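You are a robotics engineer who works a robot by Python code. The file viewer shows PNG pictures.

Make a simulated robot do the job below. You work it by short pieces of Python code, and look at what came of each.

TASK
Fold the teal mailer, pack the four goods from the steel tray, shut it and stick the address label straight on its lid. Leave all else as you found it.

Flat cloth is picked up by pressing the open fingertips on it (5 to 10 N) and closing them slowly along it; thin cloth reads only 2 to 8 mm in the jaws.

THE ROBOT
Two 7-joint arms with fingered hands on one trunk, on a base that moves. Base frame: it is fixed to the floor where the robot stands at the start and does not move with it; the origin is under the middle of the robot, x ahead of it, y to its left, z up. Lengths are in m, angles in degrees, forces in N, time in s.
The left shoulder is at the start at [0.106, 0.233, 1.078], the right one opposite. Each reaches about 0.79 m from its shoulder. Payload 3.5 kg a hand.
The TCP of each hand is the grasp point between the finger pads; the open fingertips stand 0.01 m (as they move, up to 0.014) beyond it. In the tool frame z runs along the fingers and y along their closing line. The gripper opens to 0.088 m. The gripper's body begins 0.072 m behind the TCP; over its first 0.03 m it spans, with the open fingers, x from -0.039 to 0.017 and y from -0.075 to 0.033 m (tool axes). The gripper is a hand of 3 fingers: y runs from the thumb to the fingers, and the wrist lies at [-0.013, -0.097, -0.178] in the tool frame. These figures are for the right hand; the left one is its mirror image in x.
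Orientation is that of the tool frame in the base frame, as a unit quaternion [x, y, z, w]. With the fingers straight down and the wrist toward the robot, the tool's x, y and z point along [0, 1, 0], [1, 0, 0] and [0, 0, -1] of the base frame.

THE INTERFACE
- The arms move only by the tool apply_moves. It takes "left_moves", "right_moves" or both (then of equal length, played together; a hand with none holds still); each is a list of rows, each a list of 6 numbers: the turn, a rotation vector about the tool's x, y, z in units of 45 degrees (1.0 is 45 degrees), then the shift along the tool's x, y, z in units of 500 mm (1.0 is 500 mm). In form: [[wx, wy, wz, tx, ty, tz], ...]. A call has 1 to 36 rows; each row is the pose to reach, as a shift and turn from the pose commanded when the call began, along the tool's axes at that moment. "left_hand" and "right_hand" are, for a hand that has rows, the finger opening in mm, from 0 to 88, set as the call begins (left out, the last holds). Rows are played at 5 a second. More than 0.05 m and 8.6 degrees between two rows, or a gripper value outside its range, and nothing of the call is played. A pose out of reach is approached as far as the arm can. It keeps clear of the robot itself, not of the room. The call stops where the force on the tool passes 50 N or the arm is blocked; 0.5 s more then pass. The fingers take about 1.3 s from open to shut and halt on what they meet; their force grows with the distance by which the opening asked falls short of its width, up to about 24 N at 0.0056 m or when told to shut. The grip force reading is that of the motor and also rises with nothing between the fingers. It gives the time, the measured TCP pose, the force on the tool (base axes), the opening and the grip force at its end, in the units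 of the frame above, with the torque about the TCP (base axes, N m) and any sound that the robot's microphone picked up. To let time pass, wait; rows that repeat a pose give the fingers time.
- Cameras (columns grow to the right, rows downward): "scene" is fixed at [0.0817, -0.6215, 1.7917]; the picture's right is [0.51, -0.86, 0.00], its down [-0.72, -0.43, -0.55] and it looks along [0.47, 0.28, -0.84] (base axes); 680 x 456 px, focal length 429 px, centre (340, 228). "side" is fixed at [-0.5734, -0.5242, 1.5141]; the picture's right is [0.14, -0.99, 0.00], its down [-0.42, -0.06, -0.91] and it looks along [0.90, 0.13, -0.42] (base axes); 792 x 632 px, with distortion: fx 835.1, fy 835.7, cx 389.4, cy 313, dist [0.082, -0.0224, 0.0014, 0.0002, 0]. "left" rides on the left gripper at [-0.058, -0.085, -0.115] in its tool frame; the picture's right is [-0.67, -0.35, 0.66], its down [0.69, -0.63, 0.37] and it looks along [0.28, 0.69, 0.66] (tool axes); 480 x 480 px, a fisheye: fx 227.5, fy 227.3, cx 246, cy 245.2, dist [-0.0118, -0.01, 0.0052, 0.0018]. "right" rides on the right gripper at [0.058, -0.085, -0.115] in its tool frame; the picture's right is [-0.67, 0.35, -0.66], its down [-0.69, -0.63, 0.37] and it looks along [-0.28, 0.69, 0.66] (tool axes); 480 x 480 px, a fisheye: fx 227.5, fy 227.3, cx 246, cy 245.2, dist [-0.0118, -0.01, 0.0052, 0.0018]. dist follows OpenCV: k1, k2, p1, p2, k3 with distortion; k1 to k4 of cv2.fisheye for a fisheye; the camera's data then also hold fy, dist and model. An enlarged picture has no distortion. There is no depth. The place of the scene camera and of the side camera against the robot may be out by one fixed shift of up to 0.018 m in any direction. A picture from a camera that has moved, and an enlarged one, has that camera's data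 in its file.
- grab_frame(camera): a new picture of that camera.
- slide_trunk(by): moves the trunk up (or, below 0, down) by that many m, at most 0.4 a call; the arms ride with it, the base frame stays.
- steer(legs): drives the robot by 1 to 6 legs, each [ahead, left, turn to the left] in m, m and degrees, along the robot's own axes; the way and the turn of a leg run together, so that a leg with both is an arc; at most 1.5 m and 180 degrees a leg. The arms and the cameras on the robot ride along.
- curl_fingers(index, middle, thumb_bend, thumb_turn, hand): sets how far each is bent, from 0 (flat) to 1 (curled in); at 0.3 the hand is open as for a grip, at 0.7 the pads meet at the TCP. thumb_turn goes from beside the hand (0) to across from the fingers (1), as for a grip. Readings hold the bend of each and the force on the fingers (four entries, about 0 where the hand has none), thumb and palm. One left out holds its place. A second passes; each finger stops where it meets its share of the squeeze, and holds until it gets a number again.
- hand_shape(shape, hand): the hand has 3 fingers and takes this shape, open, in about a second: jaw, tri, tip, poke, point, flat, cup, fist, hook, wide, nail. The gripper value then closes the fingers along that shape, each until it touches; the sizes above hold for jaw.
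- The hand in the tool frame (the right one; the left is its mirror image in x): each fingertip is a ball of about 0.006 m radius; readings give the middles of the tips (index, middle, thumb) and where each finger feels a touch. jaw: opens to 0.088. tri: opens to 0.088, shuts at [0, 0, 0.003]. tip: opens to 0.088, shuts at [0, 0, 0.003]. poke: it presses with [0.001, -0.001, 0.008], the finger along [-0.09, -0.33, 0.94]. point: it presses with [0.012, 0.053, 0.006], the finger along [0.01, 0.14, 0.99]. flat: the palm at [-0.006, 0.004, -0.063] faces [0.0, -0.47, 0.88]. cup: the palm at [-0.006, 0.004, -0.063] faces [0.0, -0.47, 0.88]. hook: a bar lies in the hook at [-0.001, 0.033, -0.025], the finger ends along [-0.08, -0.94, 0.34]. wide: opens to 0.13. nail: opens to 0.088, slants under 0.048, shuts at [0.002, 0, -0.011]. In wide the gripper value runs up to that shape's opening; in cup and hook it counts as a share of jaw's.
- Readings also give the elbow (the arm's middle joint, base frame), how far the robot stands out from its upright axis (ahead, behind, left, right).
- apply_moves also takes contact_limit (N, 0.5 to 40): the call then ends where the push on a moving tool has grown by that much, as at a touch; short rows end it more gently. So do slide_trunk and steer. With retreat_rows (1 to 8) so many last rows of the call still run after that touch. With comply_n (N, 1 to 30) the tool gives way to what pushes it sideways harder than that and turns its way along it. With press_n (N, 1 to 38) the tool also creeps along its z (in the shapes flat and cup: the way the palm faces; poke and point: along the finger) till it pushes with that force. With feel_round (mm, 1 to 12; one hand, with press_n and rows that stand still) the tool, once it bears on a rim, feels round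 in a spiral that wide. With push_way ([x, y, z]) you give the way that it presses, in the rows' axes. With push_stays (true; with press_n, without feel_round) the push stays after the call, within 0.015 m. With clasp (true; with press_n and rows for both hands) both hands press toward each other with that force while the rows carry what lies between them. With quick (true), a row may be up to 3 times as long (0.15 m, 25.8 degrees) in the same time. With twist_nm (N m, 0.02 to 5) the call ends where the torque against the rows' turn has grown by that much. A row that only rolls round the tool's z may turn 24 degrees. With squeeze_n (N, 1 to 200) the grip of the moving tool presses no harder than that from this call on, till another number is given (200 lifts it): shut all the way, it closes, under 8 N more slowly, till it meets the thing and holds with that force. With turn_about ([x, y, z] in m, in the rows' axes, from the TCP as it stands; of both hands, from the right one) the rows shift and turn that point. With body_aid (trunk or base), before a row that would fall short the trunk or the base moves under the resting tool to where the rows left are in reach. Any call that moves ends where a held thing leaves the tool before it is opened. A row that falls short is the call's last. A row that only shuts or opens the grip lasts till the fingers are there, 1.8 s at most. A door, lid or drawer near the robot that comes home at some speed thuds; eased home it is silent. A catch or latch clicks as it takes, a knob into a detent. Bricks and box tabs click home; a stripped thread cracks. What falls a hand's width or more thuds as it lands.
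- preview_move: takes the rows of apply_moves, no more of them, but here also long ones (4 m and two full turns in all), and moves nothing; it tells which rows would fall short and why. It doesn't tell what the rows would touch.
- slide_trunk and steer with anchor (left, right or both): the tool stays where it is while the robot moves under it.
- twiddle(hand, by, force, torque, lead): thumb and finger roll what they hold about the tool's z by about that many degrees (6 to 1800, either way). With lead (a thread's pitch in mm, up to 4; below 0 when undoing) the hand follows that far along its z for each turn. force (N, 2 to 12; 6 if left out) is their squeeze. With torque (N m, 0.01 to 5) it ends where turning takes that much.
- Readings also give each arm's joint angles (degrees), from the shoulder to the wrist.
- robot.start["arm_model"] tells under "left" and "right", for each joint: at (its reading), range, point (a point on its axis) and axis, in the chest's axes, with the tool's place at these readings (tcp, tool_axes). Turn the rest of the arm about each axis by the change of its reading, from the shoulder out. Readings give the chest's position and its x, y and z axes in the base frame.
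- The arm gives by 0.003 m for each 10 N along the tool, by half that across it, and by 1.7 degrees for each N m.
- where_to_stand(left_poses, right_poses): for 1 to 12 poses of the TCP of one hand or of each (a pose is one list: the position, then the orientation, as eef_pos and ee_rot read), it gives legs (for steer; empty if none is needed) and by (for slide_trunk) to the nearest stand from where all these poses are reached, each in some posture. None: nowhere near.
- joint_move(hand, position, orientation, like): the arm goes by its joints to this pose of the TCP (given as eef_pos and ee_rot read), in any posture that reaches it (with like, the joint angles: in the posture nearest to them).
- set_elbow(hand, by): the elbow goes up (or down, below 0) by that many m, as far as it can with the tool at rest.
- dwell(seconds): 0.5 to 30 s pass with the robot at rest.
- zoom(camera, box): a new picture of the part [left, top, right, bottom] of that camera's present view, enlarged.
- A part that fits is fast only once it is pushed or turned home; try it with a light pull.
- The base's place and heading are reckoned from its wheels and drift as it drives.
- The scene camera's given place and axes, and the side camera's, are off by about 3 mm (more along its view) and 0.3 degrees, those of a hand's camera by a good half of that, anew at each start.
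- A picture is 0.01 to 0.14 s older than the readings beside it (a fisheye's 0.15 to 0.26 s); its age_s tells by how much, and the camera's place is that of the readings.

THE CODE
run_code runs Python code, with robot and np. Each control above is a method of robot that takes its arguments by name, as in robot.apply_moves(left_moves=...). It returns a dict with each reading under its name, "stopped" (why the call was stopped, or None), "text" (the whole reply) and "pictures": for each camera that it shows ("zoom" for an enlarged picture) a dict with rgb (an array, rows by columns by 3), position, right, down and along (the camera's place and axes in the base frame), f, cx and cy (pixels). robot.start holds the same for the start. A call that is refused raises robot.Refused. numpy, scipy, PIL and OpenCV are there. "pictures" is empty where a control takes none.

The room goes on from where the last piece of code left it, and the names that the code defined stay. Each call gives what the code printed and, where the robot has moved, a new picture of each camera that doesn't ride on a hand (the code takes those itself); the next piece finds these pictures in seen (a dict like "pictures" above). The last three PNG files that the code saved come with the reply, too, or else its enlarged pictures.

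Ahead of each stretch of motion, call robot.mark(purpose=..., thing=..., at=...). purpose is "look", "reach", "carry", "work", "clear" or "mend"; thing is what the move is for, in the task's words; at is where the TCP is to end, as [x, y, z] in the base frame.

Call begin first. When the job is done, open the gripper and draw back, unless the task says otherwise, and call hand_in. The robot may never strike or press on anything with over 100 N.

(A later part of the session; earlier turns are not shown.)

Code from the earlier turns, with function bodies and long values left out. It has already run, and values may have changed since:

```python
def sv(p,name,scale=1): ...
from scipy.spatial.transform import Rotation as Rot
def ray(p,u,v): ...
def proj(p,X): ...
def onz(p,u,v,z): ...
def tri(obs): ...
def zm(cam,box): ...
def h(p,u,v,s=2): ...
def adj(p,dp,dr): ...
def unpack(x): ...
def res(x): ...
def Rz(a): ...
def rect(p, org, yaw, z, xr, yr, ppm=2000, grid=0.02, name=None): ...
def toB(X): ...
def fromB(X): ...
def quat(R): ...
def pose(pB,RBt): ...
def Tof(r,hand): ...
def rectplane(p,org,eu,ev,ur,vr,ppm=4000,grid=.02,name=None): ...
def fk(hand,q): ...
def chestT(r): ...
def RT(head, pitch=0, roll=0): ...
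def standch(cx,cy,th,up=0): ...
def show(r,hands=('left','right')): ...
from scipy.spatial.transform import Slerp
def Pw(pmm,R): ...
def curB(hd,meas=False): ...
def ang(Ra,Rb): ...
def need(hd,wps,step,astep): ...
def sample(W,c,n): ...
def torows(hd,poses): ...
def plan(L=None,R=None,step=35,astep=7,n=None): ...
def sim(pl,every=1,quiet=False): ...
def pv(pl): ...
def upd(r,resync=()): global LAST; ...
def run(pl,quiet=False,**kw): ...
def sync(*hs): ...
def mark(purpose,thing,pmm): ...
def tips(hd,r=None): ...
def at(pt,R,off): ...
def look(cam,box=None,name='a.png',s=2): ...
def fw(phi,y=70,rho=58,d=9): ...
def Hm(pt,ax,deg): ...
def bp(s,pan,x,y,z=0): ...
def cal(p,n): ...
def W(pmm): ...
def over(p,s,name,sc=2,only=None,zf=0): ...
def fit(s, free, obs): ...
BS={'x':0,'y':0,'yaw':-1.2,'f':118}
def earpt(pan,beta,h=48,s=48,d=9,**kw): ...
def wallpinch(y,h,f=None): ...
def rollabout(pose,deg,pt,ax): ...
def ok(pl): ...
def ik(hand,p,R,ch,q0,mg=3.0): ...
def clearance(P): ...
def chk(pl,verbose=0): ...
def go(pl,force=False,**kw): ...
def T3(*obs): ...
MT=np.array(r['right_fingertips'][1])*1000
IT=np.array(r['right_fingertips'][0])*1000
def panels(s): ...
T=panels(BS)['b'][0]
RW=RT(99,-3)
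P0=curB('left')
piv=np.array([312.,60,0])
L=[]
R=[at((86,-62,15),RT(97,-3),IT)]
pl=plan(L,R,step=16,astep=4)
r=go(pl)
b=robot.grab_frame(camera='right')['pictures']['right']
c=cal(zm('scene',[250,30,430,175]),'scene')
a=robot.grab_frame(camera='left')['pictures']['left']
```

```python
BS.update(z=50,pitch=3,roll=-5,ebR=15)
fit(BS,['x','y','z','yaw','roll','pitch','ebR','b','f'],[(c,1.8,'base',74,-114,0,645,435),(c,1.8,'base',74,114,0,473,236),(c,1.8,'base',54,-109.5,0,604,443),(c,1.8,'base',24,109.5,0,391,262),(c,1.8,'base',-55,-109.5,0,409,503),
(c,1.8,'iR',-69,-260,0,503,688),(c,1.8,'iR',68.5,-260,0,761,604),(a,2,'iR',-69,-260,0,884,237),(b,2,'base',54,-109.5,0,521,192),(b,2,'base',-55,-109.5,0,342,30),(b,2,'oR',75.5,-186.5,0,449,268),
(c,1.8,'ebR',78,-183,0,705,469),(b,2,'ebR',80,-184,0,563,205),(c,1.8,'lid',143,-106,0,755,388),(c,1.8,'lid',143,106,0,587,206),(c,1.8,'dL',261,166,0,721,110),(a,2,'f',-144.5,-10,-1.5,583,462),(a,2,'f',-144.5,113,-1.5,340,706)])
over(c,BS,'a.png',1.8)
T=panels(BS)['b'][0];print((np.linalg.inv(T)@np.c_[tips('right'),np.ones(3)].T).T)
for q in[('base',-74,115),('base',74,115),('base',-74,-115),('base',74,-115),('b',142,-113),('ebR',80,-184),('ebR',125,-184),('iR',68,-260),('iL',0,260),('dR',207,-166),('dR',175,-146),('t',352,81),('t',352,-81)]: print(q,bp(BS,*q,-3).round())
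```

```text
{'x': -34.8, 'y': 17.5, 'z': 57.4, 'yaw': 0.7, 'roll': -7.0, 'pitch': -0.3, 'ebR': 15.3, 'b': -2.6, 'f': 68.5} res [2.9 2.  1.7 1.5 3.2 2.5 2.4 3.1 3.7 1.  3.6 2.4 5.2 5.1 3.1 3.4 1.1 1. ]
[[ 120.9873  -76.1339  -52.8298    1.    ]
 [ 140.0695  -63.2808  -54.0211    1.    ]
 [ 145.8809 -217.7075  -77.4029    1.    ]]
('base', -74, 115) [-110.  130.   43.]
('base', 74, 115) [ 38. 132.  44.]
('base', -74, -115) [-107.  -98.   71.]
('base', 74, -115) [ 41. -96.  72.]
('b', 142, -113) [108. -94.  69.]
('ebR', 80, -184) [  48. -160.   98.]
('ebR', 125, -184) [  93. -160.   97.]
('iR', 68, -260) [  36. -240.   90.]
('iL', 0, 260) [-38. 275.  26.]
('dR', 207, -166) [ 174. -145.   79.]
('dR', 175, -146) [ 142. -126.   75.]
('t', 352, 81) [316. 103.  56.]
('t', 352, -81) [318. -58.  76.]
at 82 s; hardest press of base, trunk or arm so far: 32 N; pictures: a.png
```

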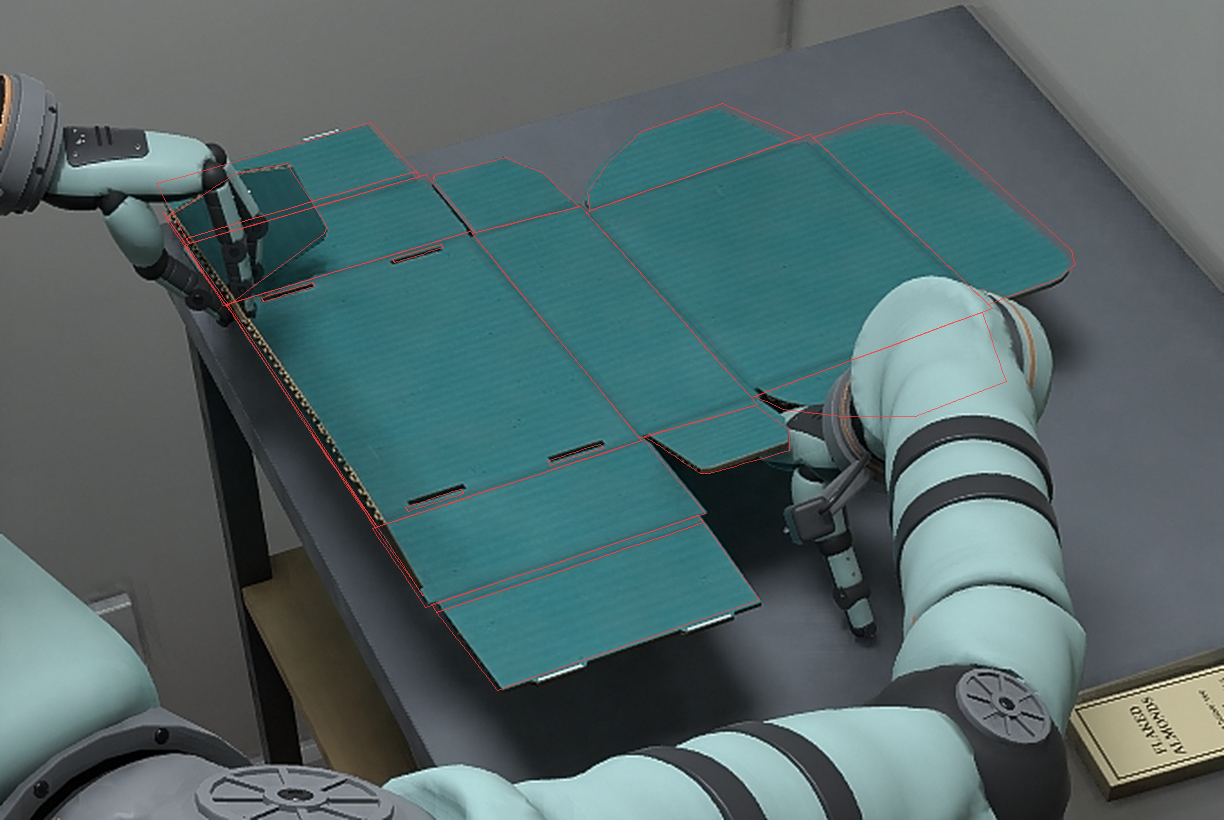

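```python
P0=curB('left')
Ld=[(np.array([-130,56,85.]),RT(-3,22,-11)),(np.array([-131,58,68.]),RT(-2,22,-12))]
pl=plan(Ld,step=12)
r=go(pl);print(r['left_finger forces'],r['right_finger forces'],r.get('right_touch'))
mark('reach','teal mailer',(-62,-30,60))
L2=[(Ld[-1][0],Ld[-1][1])]*2
r=run({'left':L2},left_hand=26)
c=cal(zm('scene',[250,30,430,175]),'scene');sv(c,'b.png',1.8)
b=robot.grab_frame(camera='right')['pictures']['right'];sv(b,'a.png',2)
a=robot.grab_frame(camera='left')['pictures']['left'];sv(a,'c.png',2)
```

```text
left n 4 err 0.0 margin 11 (4, 1) maxstep 3 end q [ 48.  98. -77. 131. -21. -20. 126.] elb [-494.  215.  357.] {}
t 83.5 stopped: None
  left B mm [-132.2   57.8   68.5] F [-0.4  0.7  0.4] w 0.0 g 23.9 elb [-498.  210.  361.] q [ 46.  98. -75. 132. -23. -19. 127.]
   left joints allow a turn about the tool's z of: [10.0, -80.0] | hardest press of base, trunk or arm so far: 32 N | stops so far: 1
[17.4, 4.7, 0.0, 0.0, 22.3, 0.0] [0.0, 0.0, 0.1, 0.0, 0.0, 0.8] None
t 85.4 stopped: None
  left B mm [-132.3   57.8   68.4] F [-0.4  0.4 -1.4] w 28.5 g 0.0 elb [-498.  210.  361.] q [ 46.  98. -75. 132. -23. -19. 127.]
   left joints allow a turn about the tool's z of: [10.0, -80.0] | hardest press of base, trunk or arm so far: 32 N | stops so far: 1
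at 86 s; hardest press of base, trunk or arm so far: 32 N; pictures: scene, side, b.png, a.png, c.png
```

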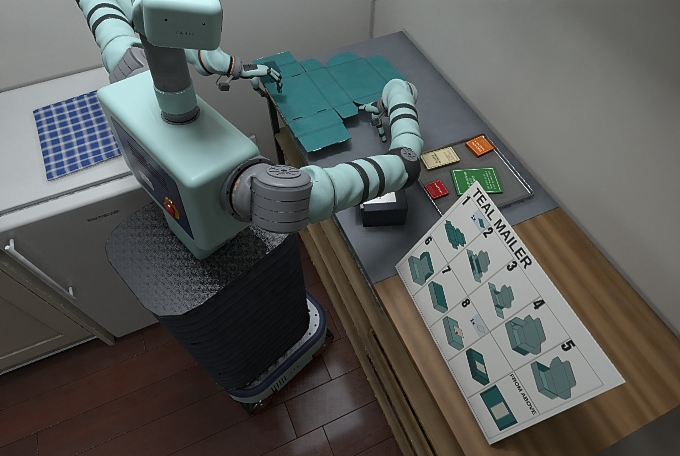

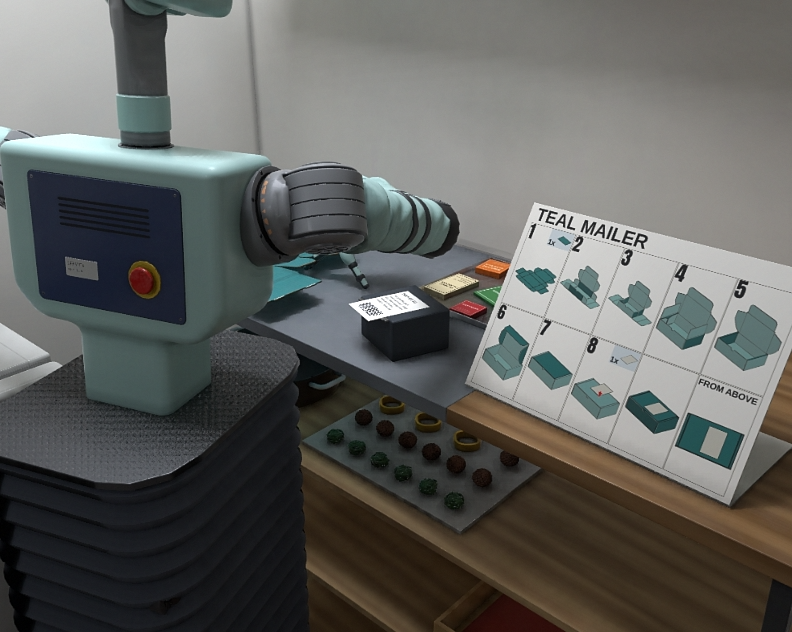

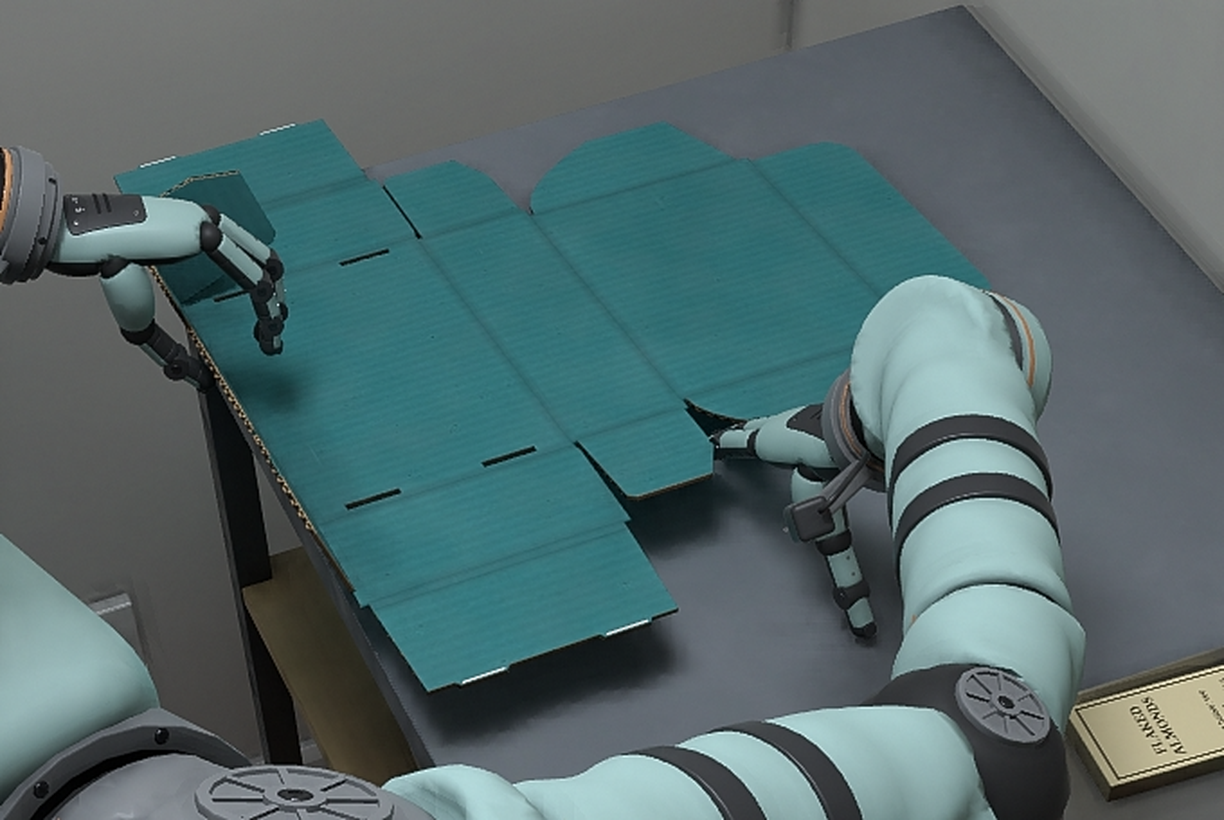

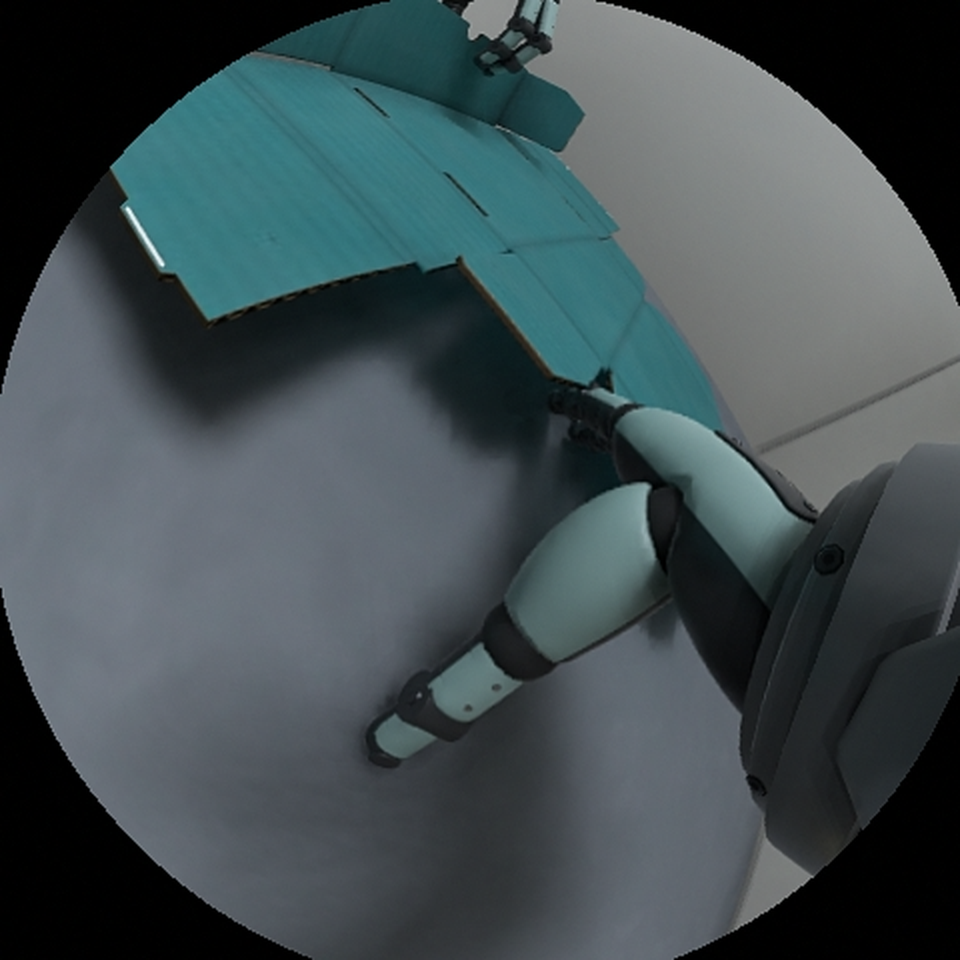

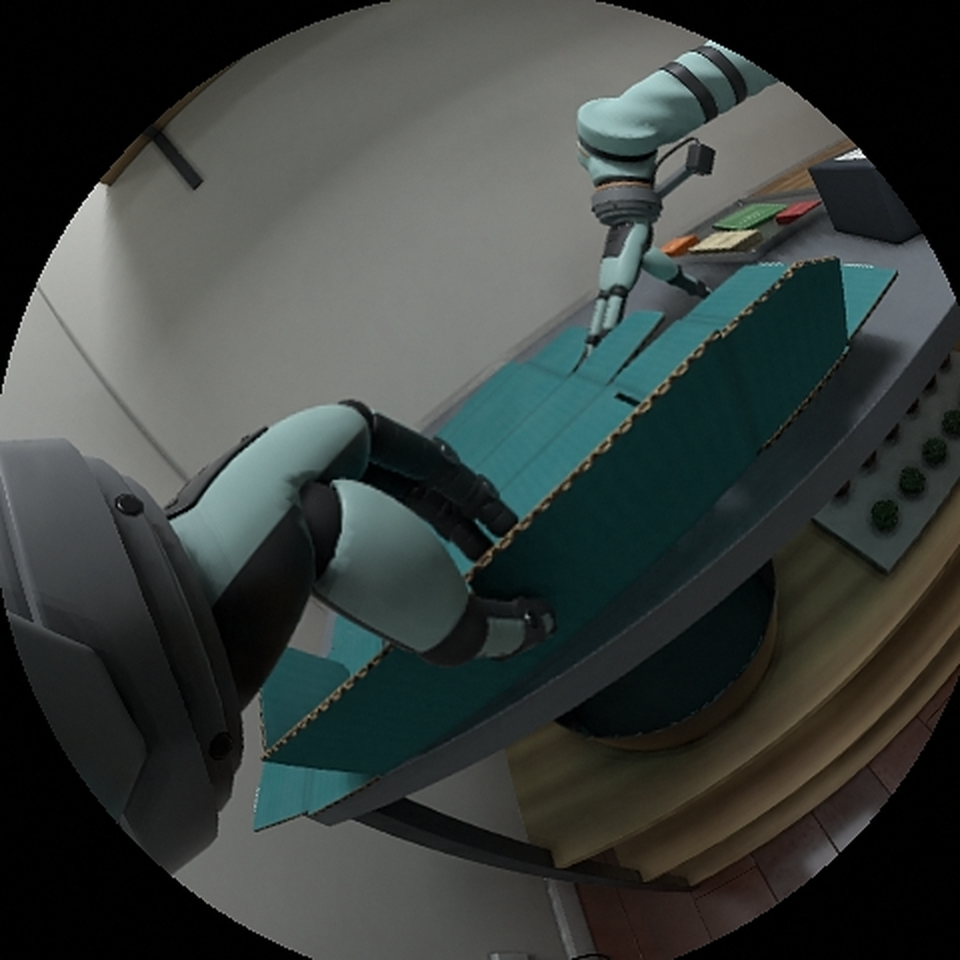

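```python
BS.update(z=15,y=60,roll=-7)
fit(BS,['x','y','z','yaw','roll','pitch','ebR','b','f','oL'],[(c,1.8,'base',74,-114,0,576,442),(c,1.8,'base',74,114,0,420,237),(c,1.8,'base',54,-109.5,0,536,448),(c,1.8,'base',24,109.5,0,340,264),(c,1.8,'base',-55,-109.5,0,346,508),
(c,1.8,'iR',-69,-260,0,429,690),(c,1.8,'iR',68.5,-260,0,678,609),(a,2,'iR',-69,-260,0,896,270),(b,2,'base',54,-109.5,0,487,215),(b,2,'base',-55,-109.5,0,355,88),(b,2,'iR',68.5,-260,0,211,320),(c,1.8,'iL',68.5,260,0,323,119),
(c,1.8,'ebR',125,-184,0,712,474),(b,2,'ebR',125,-184,0,555,373),(c,1.8,'lid',143,-106,0,684,399),(c,1.8,'lid',143,106,0,533,213),(c,1.8,'dL',261,166,0,666,122),(a,2,'f',-144.5,113,-1.5,266,757)])
over(c,BS,'a.png',1.8)
T=panels(BS)['b'][0];print(tips('right'),(np.linalg.inv(T)@np.c_[tips('right'),np.ones(3)].T).T)
for q in[('base',-74,115),('base',74,115),('base',-74,-115),('base',74,-115),('b',142,-113),('ebR',80,-184),('ebR',125,-184),('iR',68,-260),('iL',0,260),('dR',207,-166),('dR',175,-146),('t',352,81),('t',352,-81)]: print(q,bp(BS,*q,-3).round())
c2=cal(zm('scene',[335,90,385,125]),'scene');sv(c2,'b.png',1.5)
b2=zm('right',[255,160,335,240]);sv(b2,'c.png',2)
```

```text
{'x': -51.3, 'y': 67.8, 'z': 22.6, 'yaw': 0.2, 'roll': -5.9, 'pitch': -1.5, 'ebR': 8.2, 'b': -5.2, 'f': 68.8, 'oL': 1.5} res [2.4 1.4 1.2 1.2 2.3 2.3 3.4 2.1 3.7 1.  1.5 1.  1.  6.2 4.  3.4 2.8 1.4]
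[[  84.7348  -62.0425   16.9805]
 [ 102.6271  -51.9888   12.7996]
 [ 110.5292 -206.5493    7.9179]] [[ 137.2312 -128.3757  -19.8415    1.    ]
 [ 155.2956 -117.9596  -21.8094    1.    ]
 [ 164.3956 -271.2064  -42.004     1.    ]]
('base', -74, 115) [-125.  182.    9.]
('base', 74, 115) [ 23. 182.  13.]
('base', -74, -115) [-125.  -47.   32.]
('base', 74, -115) [ 23. -47.  36.]
('b', 142, -113) [ 91. -45.  32.]
('ebR', 80, -184) [  29. -114.   53.]
('ebR', 125, -184) [  74. -114.   50.]
('iR', 68, -260) [  17. -191.   51.]
('iL', 0, 260) [-52. 326.  -0.]
('dR', 207, -166) [156. -98.  39.]
('dR', 175, -146) [124. -78.  36.]
('t', 352, 81) [300. 149.  18.]
('t', 352, -81) [301. -12.  34.]
at 86 s; hardest press of base, trunk or arm so far: 32 N; pictures: a.png, b.png, c.png
```

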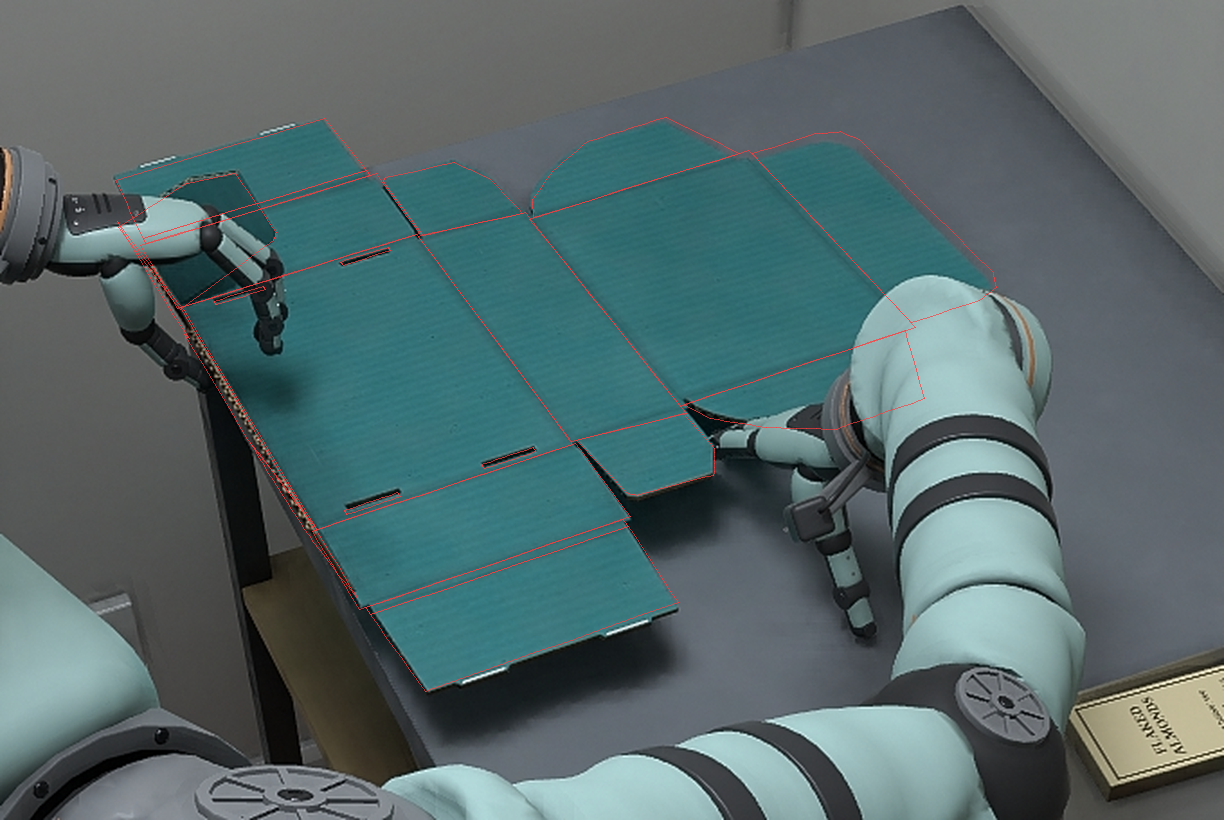

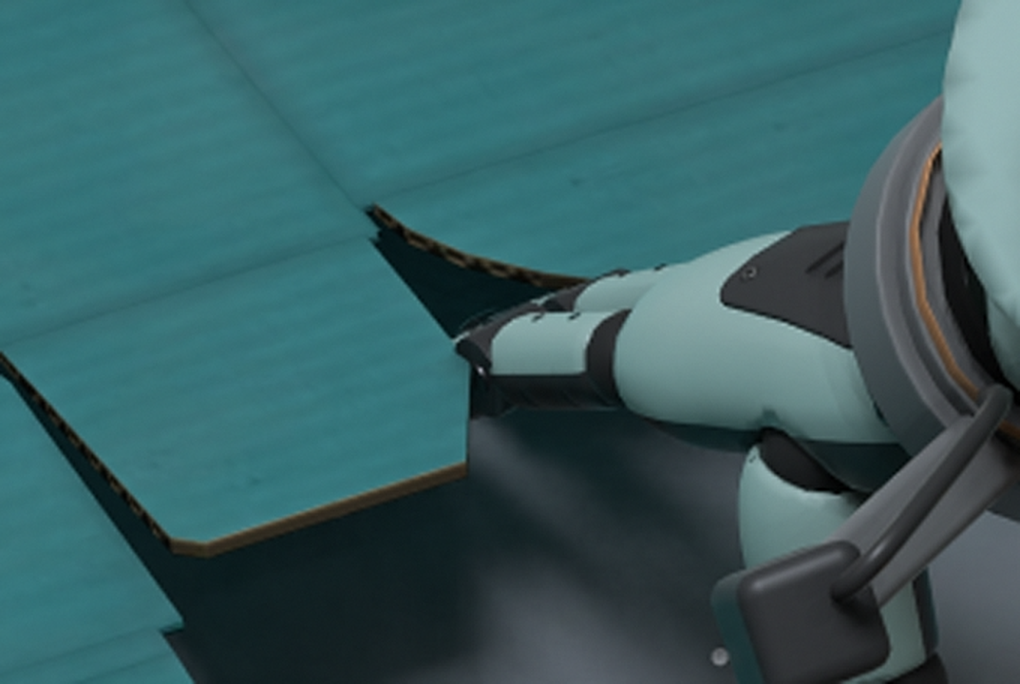

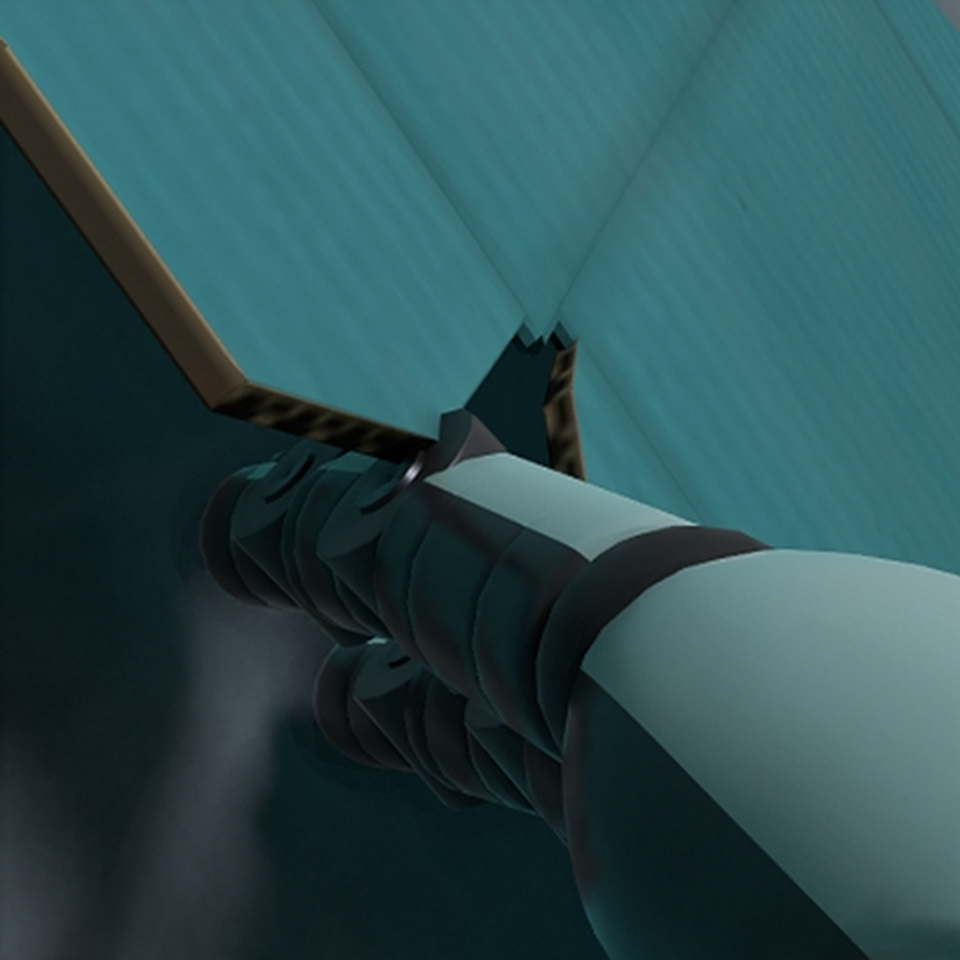

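```python
sync('left','right')
TJ=np.array([-0.3,-49.7,0.8])
P0=curB('left')
RH=RT(-75,18)
thumb=bp(BS,'base',-14,90,0);print(thumb)
L=[(P0[0]+[-12,0,22],P0[1]),(np.array([-135,70,118.]),RT(-10,14,-8))]
pl=plan(L,step=18)
mark('mend','teal mailer',at(thumb+[0,0,8],RH,TJ)[0])
r=go(pl)
L=[(np.array([-95,100,128.]),RT(-40,12,0)),at(thumb+[0,-6,75],RT(-70,16),TJ),at(thumb+[0,0,14],RH,TJ)]
pl=plan(L,step=22,astep=6)
r=go(pl,left_hand=88);print(tips('left'))
c=cal(zm('scene',[250,30,430,175]),'scene');over(c,BS,'b.png',1.8)
a=robot.grab_frame(camera='left')['pictures']['left'];over(a,BS,'c.png',2)
```

```text
[-65.3654 157.2747  15.9854]
left n 4 err 0.0 margin 9 (4, 1) maxstep 47 end q [  91.  104. -110.  131.   58.  -11.   46.] elb [-498.  204.  411.] {}
t 87.0 stopped: None
  left B mm [-134.4   71.   117.1] F [ 0.1 -0.1  0.5] w 28.0 g 0.0 elb [-501.  201.  414.] q [  93.  105. -112.  132.   55.  -10.   49.]
   left joints allow a turn about the tool's z of: [0.0, 0.0] | hardest press of base, trunk or arm so far: 32 N | stops so far: 1
left n 13 err 0.0 margin 3 (5, 6) maxstep 47 end q [ 53.  61. -49.  65. 161. -95. -66.] elb [-352.  187.  239.] {}
Traceback (most recent call last):
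  File "code52", line 13, in <module>
    r=go(pl,left_hand=88);print(tips('left'))
  File "code34", line 37, in go
    assert (g or force) and o,'check failed'
           ^^^^^^^^^^^^^^^^^^
AssertionError: check failed
at 87 s; hardest press of base, trunk or arm so far: 32 N; pictures: scene, side
```

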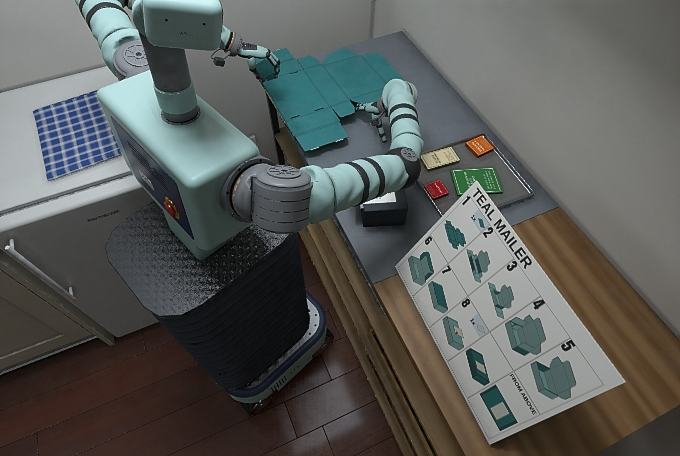

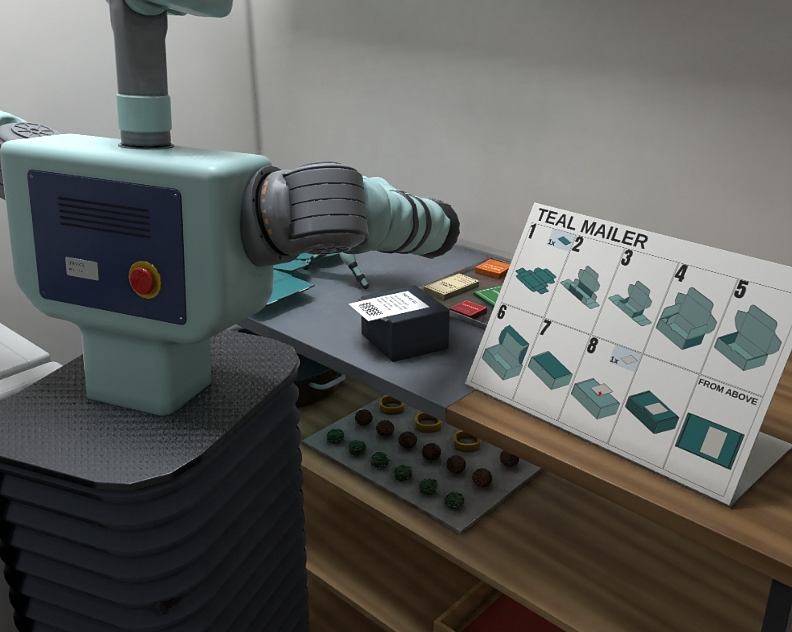

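```python
RH=RT(-70,18)
thumb=bp(BS,'base',-18,90,0)
L=[(np.array([-95,100,128.]),RT(-35,14,0)),at(thumb+[0,-6,75],RT(-62,16),TJ),at(thumb+[0,0,14],RH,TJ)]
pl=plan(L,step=22,astep=5)
chk(pl,2)
r=go(pl,force=True,left_hand=88);print(tips('left'))
c=cal(zm('scene',[250,30,430,175]),'scene');over(c,BS,'b.png',1.8)
a=robot.grab_frame(camera='left')['pictures']['left'];over(a,BS,'c.png',2)
```

```text
0 [-127.   76.  120.] [  92.  103. -110.  128.   93.   -9.    7.] [-491.  205.  411.]
   2 [-110.   89.  124.] [ 78. 100. -92. 120. 135. -19. -37.] [-480.  210.  398.]
   4 [-94. 100. 127.] [ 74.  96. -85. 112. 150. -30. -52.] [-462.  213.  387.]
   6 [-76. 104. 119.] [ 71.  89. -81. 101. 161. -44. -63.] [-433.  216.  366.]
   8 [-58. 107. 111.] [ 62.  81. -66.  89. 161. -61. -62.] [-405.  215.  326.]
   10 [-48. 110.  90.] [ 57.  71. -57.  78. 161. -76. -63.] [-379.  207.  286.]
   12 [-53. 113.  46.] [ 52.  64. -52.  69. 161. -86. -67.] [-365.  194.  248.]
left n 13 err 0.0 margin 3 (5, 9) maxstep 41 end q [ 52.  64. -52.  69. 161. -86. -67.] elb [-365.  194.  248.] {}
left n 13 err 0.0 margin 3 (5, 9) maxstep 41 end q [ 52.  64. -52.  69. 161. -86. -67.] elb [-365.  194.  248.] {}
t 90.2 stopped: None
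  left B mm [-53.2 112.9  45.6] F [ 0.3 -0.3  0.7] w 88.1 g 0.1 elb [-367.  197.  262.] q [ 55.  67. -58.  71. 165. -83. -70.]
   left joints allow a turn about the tool's z of: [40.0, -60.0] | hardest press of base, trunk or arm so far: 32 N | stops so far: 1
[[-41.0401  67.0305  59.238 ]
 [-27.8801  71.2393  58.4008]
 [-70.5256 157.8655  28.5869]]
at 90 s; hardest press of base, trunk or arm so far: 32 N; pictures: scene, side, b.png, c.png
```

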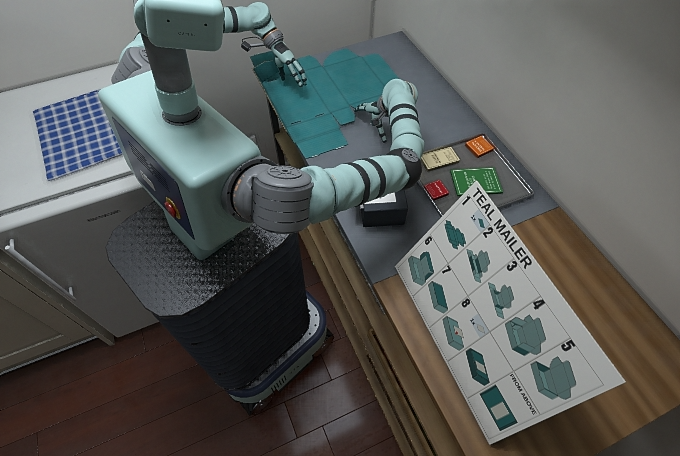

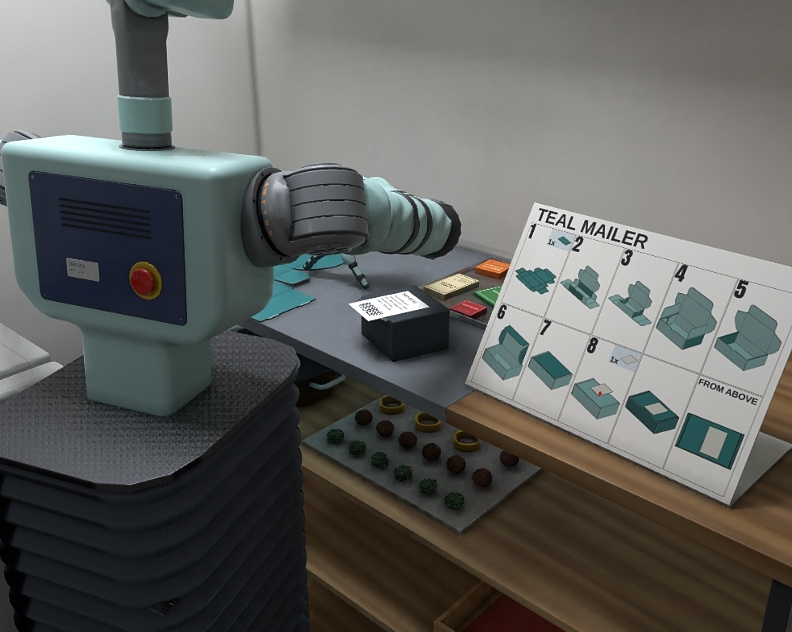

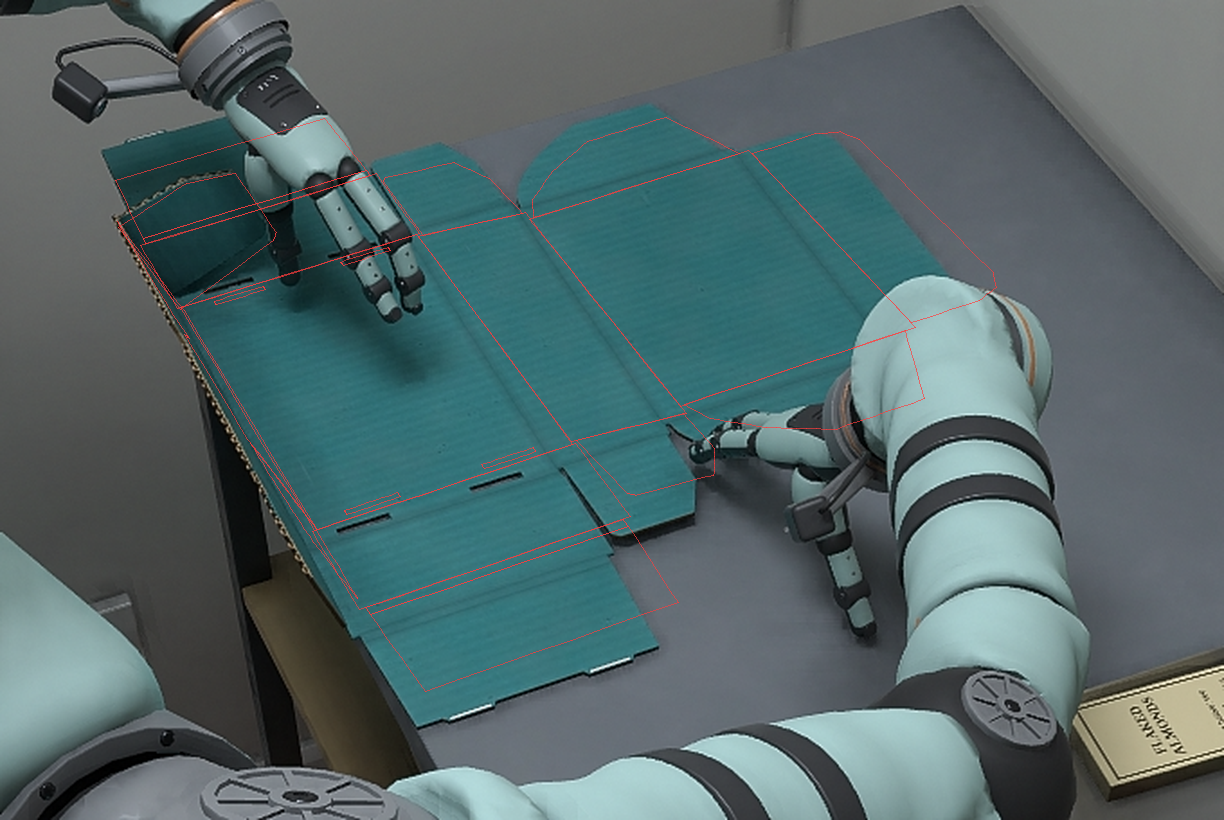

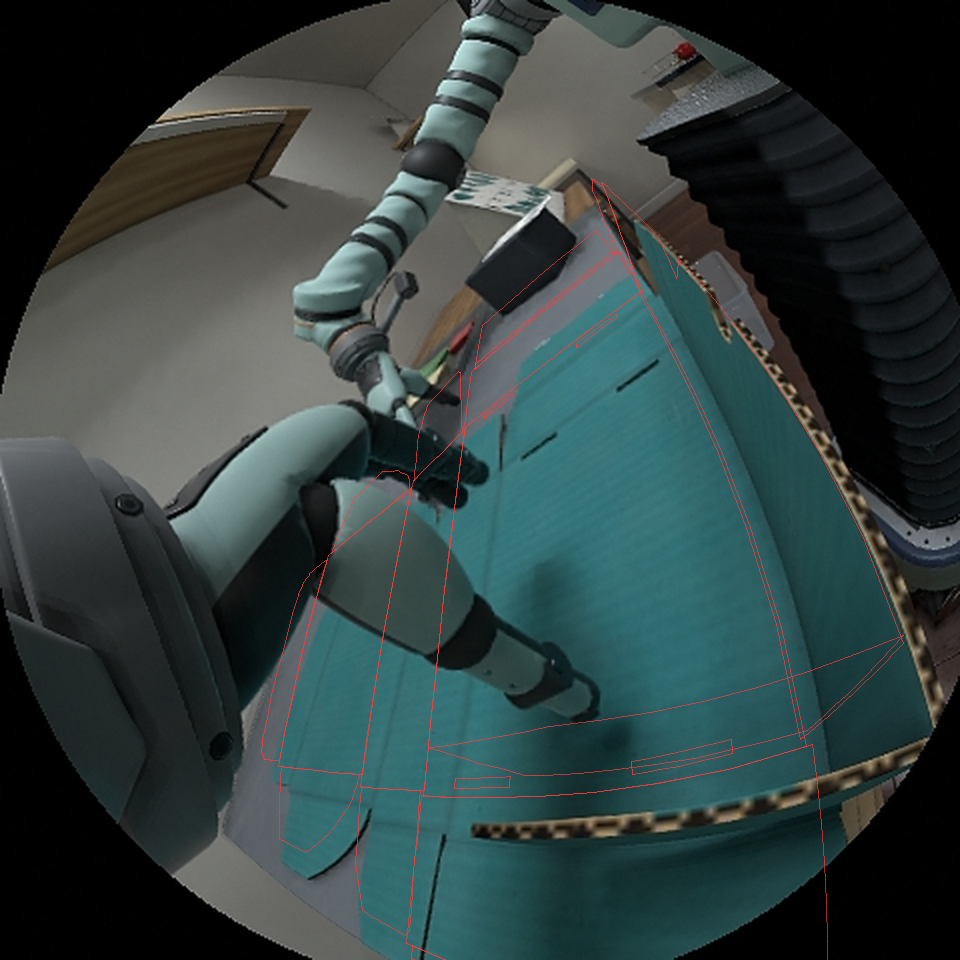

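```python
BS.update(z=0,roll=0,pitch=0,b=0,lid=0,oL=0,y=85,f=60)
fit(BS,['x','y','yaw','ebR','f','efL'],[(c,1.8,'base',74,-114,0,560,468),(c,1.8,'base',54,-109.5,0,522,474),(c,1.8,'base',-55,-109.5,0,337,531),(c,1.8,'iL',-69,260,0,103,149),
(c,1.8,'iR',-69,-260,0,419,725),(c,1.8,'iR',68.5,-260,0,658,648),(c,1.8,'ebR',125,-184,0,695,513),(c,1.8,'lid',143,-106,0,667,424),(c,1.8,'lid',143,106,0,521,210),(c,1.8,'dL',261,166,0,651,102),(c,1.8,'f',-144.5,113,-1.5,115,217),(c,1.8,'efL',-126,184,-1.5,228,174)])
over(c,BS,'a.png',1.8);over(a,BS,'b.png',2)
sync('left','right')
pp,Rp=wallpinch(-27,55)
hb=bp(BS,'base',74,0,-1.5);hy=Rz(np.radians(BS['yaw']))[:,1]
def swing(d,k=0.85):
    p,_=rollabout((pp,Rp),d,hb,hy);return (p,rollabout((pp,Rp),d*k,hb,hy)[1])
L=[(np.array([-55,105,100.]),RT(-58,16)),(np.array([-110,85,122.]),RT(-25,18)),(pp-Rp[:,2]*45,Rp),(pp,Rp)]
plL=plan(L,step=22,astep=5);chk({'left':plL['left']+[swing(d) for d in range(5,86,5)]},2)
RP=RT(92,-12);tp=bp(BS,'b',112,-55,7)
R=[at((105,-55,45),RT(96,-6),MT),at(tp+[0,0,12],RP,MT)]
chk(plan(R=R,step=15),2);print(tp,at(tp,RP,MT)[0]+RP@np.array([58,-85,-115]))
```

```text
{'x': -49.8, 'y': 91.1, 'yaw': -0.0, 'ebR': 5.0, 'f': 67.3, 'efL': 93.1} res [0.7 0.5 0.9 3.1 1.2 1.8 0.3 1.  2.2 1.9 2.5 2.5]
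   0 [-54. 110.  66.] [ 54.  70. -56.  77. 161. -77. -66.] [-380.  205.  271.]
   2 [-58. 104. 101.] [ 54.  78. -55.  89. 156. -64. -58.] [-408.  215.  300.]
   4 [-74.  98. 108.] [ 50.  85. -55. 100. 151. -48. -55.] [-442.  219.  320.]
   6 [-90.  92. 114.] [ 48.  92. -57. 111. 144. -33. -50.] [-470.  218.  345.]
   8 [-106.   87.  120.] [ 51.  99. -63. 121. 130. -18. -37.] [-490.  213.  372.]
   10 [-125.   79.  114.] [ 30. 102. -45. 129.  66. -11.  26.] [-514.  209.  372.]
   12 [-144.   71.  104.] [ -2.  94. -13. 136.  36. -25.  61.] [-548.  205.  329.]
   14 [-162.   64.   91.] [-12.  70.  -0. 141.  43. -46.  51.] [-591.  171.  218.]
   16 [-146.   64.   52.] [ -8.  64.  -8. 136.  38. -45.  47.] [-579.  159.  181.]
   18 [-134.   64.   81.] [  5.  72. -11. 137.  55. -59.  55.] [-535.  192.  220.]
   20 [-118.   64.  107.] [ 21.  76. -18. 133.  73. -72.  58.] [-486.  208.  246.]
   22 [-97.  64. 130.] [ 38.  73. -25. 126.  89. -87.  61.] [-434.  211.  260.]
   24 [-73.  64. 149.] [  50.   67.  -30.  116.  102. -103.   64.] [-378.  203.  261.]
   26 [-46.  64. 164.] [  62.   62.  -37.  103.  112. -114.   66.] [-328.  189.  280.]
   28 [-17.  64. 174.] [  73.   55.  -44.   88.  120. -122.   66.] [-280.  165.  298.]
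   30 [ 14.  64. 178.] [  81.   46.  -50.   68.  126. -131.   64.] [-233.  127.  315.]
   32 [ 45.  64. 177.] [  90.   32.  -53.   37.  126. -138.   54.] [-181.   58.  333.]
left n 34 err 6.8 margin 3 (5, 0) maxstep 43 end q [  98.   21.  -68.   11.  130. -131.   37.] elb [-156.   -4.  353.] {}
   0 [ 105. -143.   14.] [ 73.  26. -62.  62. 107. -68. -17.] [  -9. -476.  231.]
   2 [ 103. -142.   38.] [ 76.  27. -64.  64. 108. -71. -12.] [  -4. -473.  248.]
   4 [  89. -117.   34.] [ 78.  23. -66.  61. 106. -70.  -8.] [  -9. -448.  251.]
   6 [ 76. -92.  31.] [ 80.  18. -67.  57. 105. -70.  -5.] [ -18. -420.  254.]
   8 [ 62. -67.  27.] [ 82.  12. -69.  51. 104. -70.  -3.] [ -31. -390.  257.]
right n 10 err 0.0 margin 32 (2, 9) maxstep 4 end q [ 83.   9. -69.  47. 104. -71.  -2.] elb [ -39. -374.  259.] {}
[62.2 36.1 10. ] [  -0.149  -115.4477  143.1465]
at 90 s; hardest press of base, trunk or arm so far: 32 N; pictures: a.png, b.png
```

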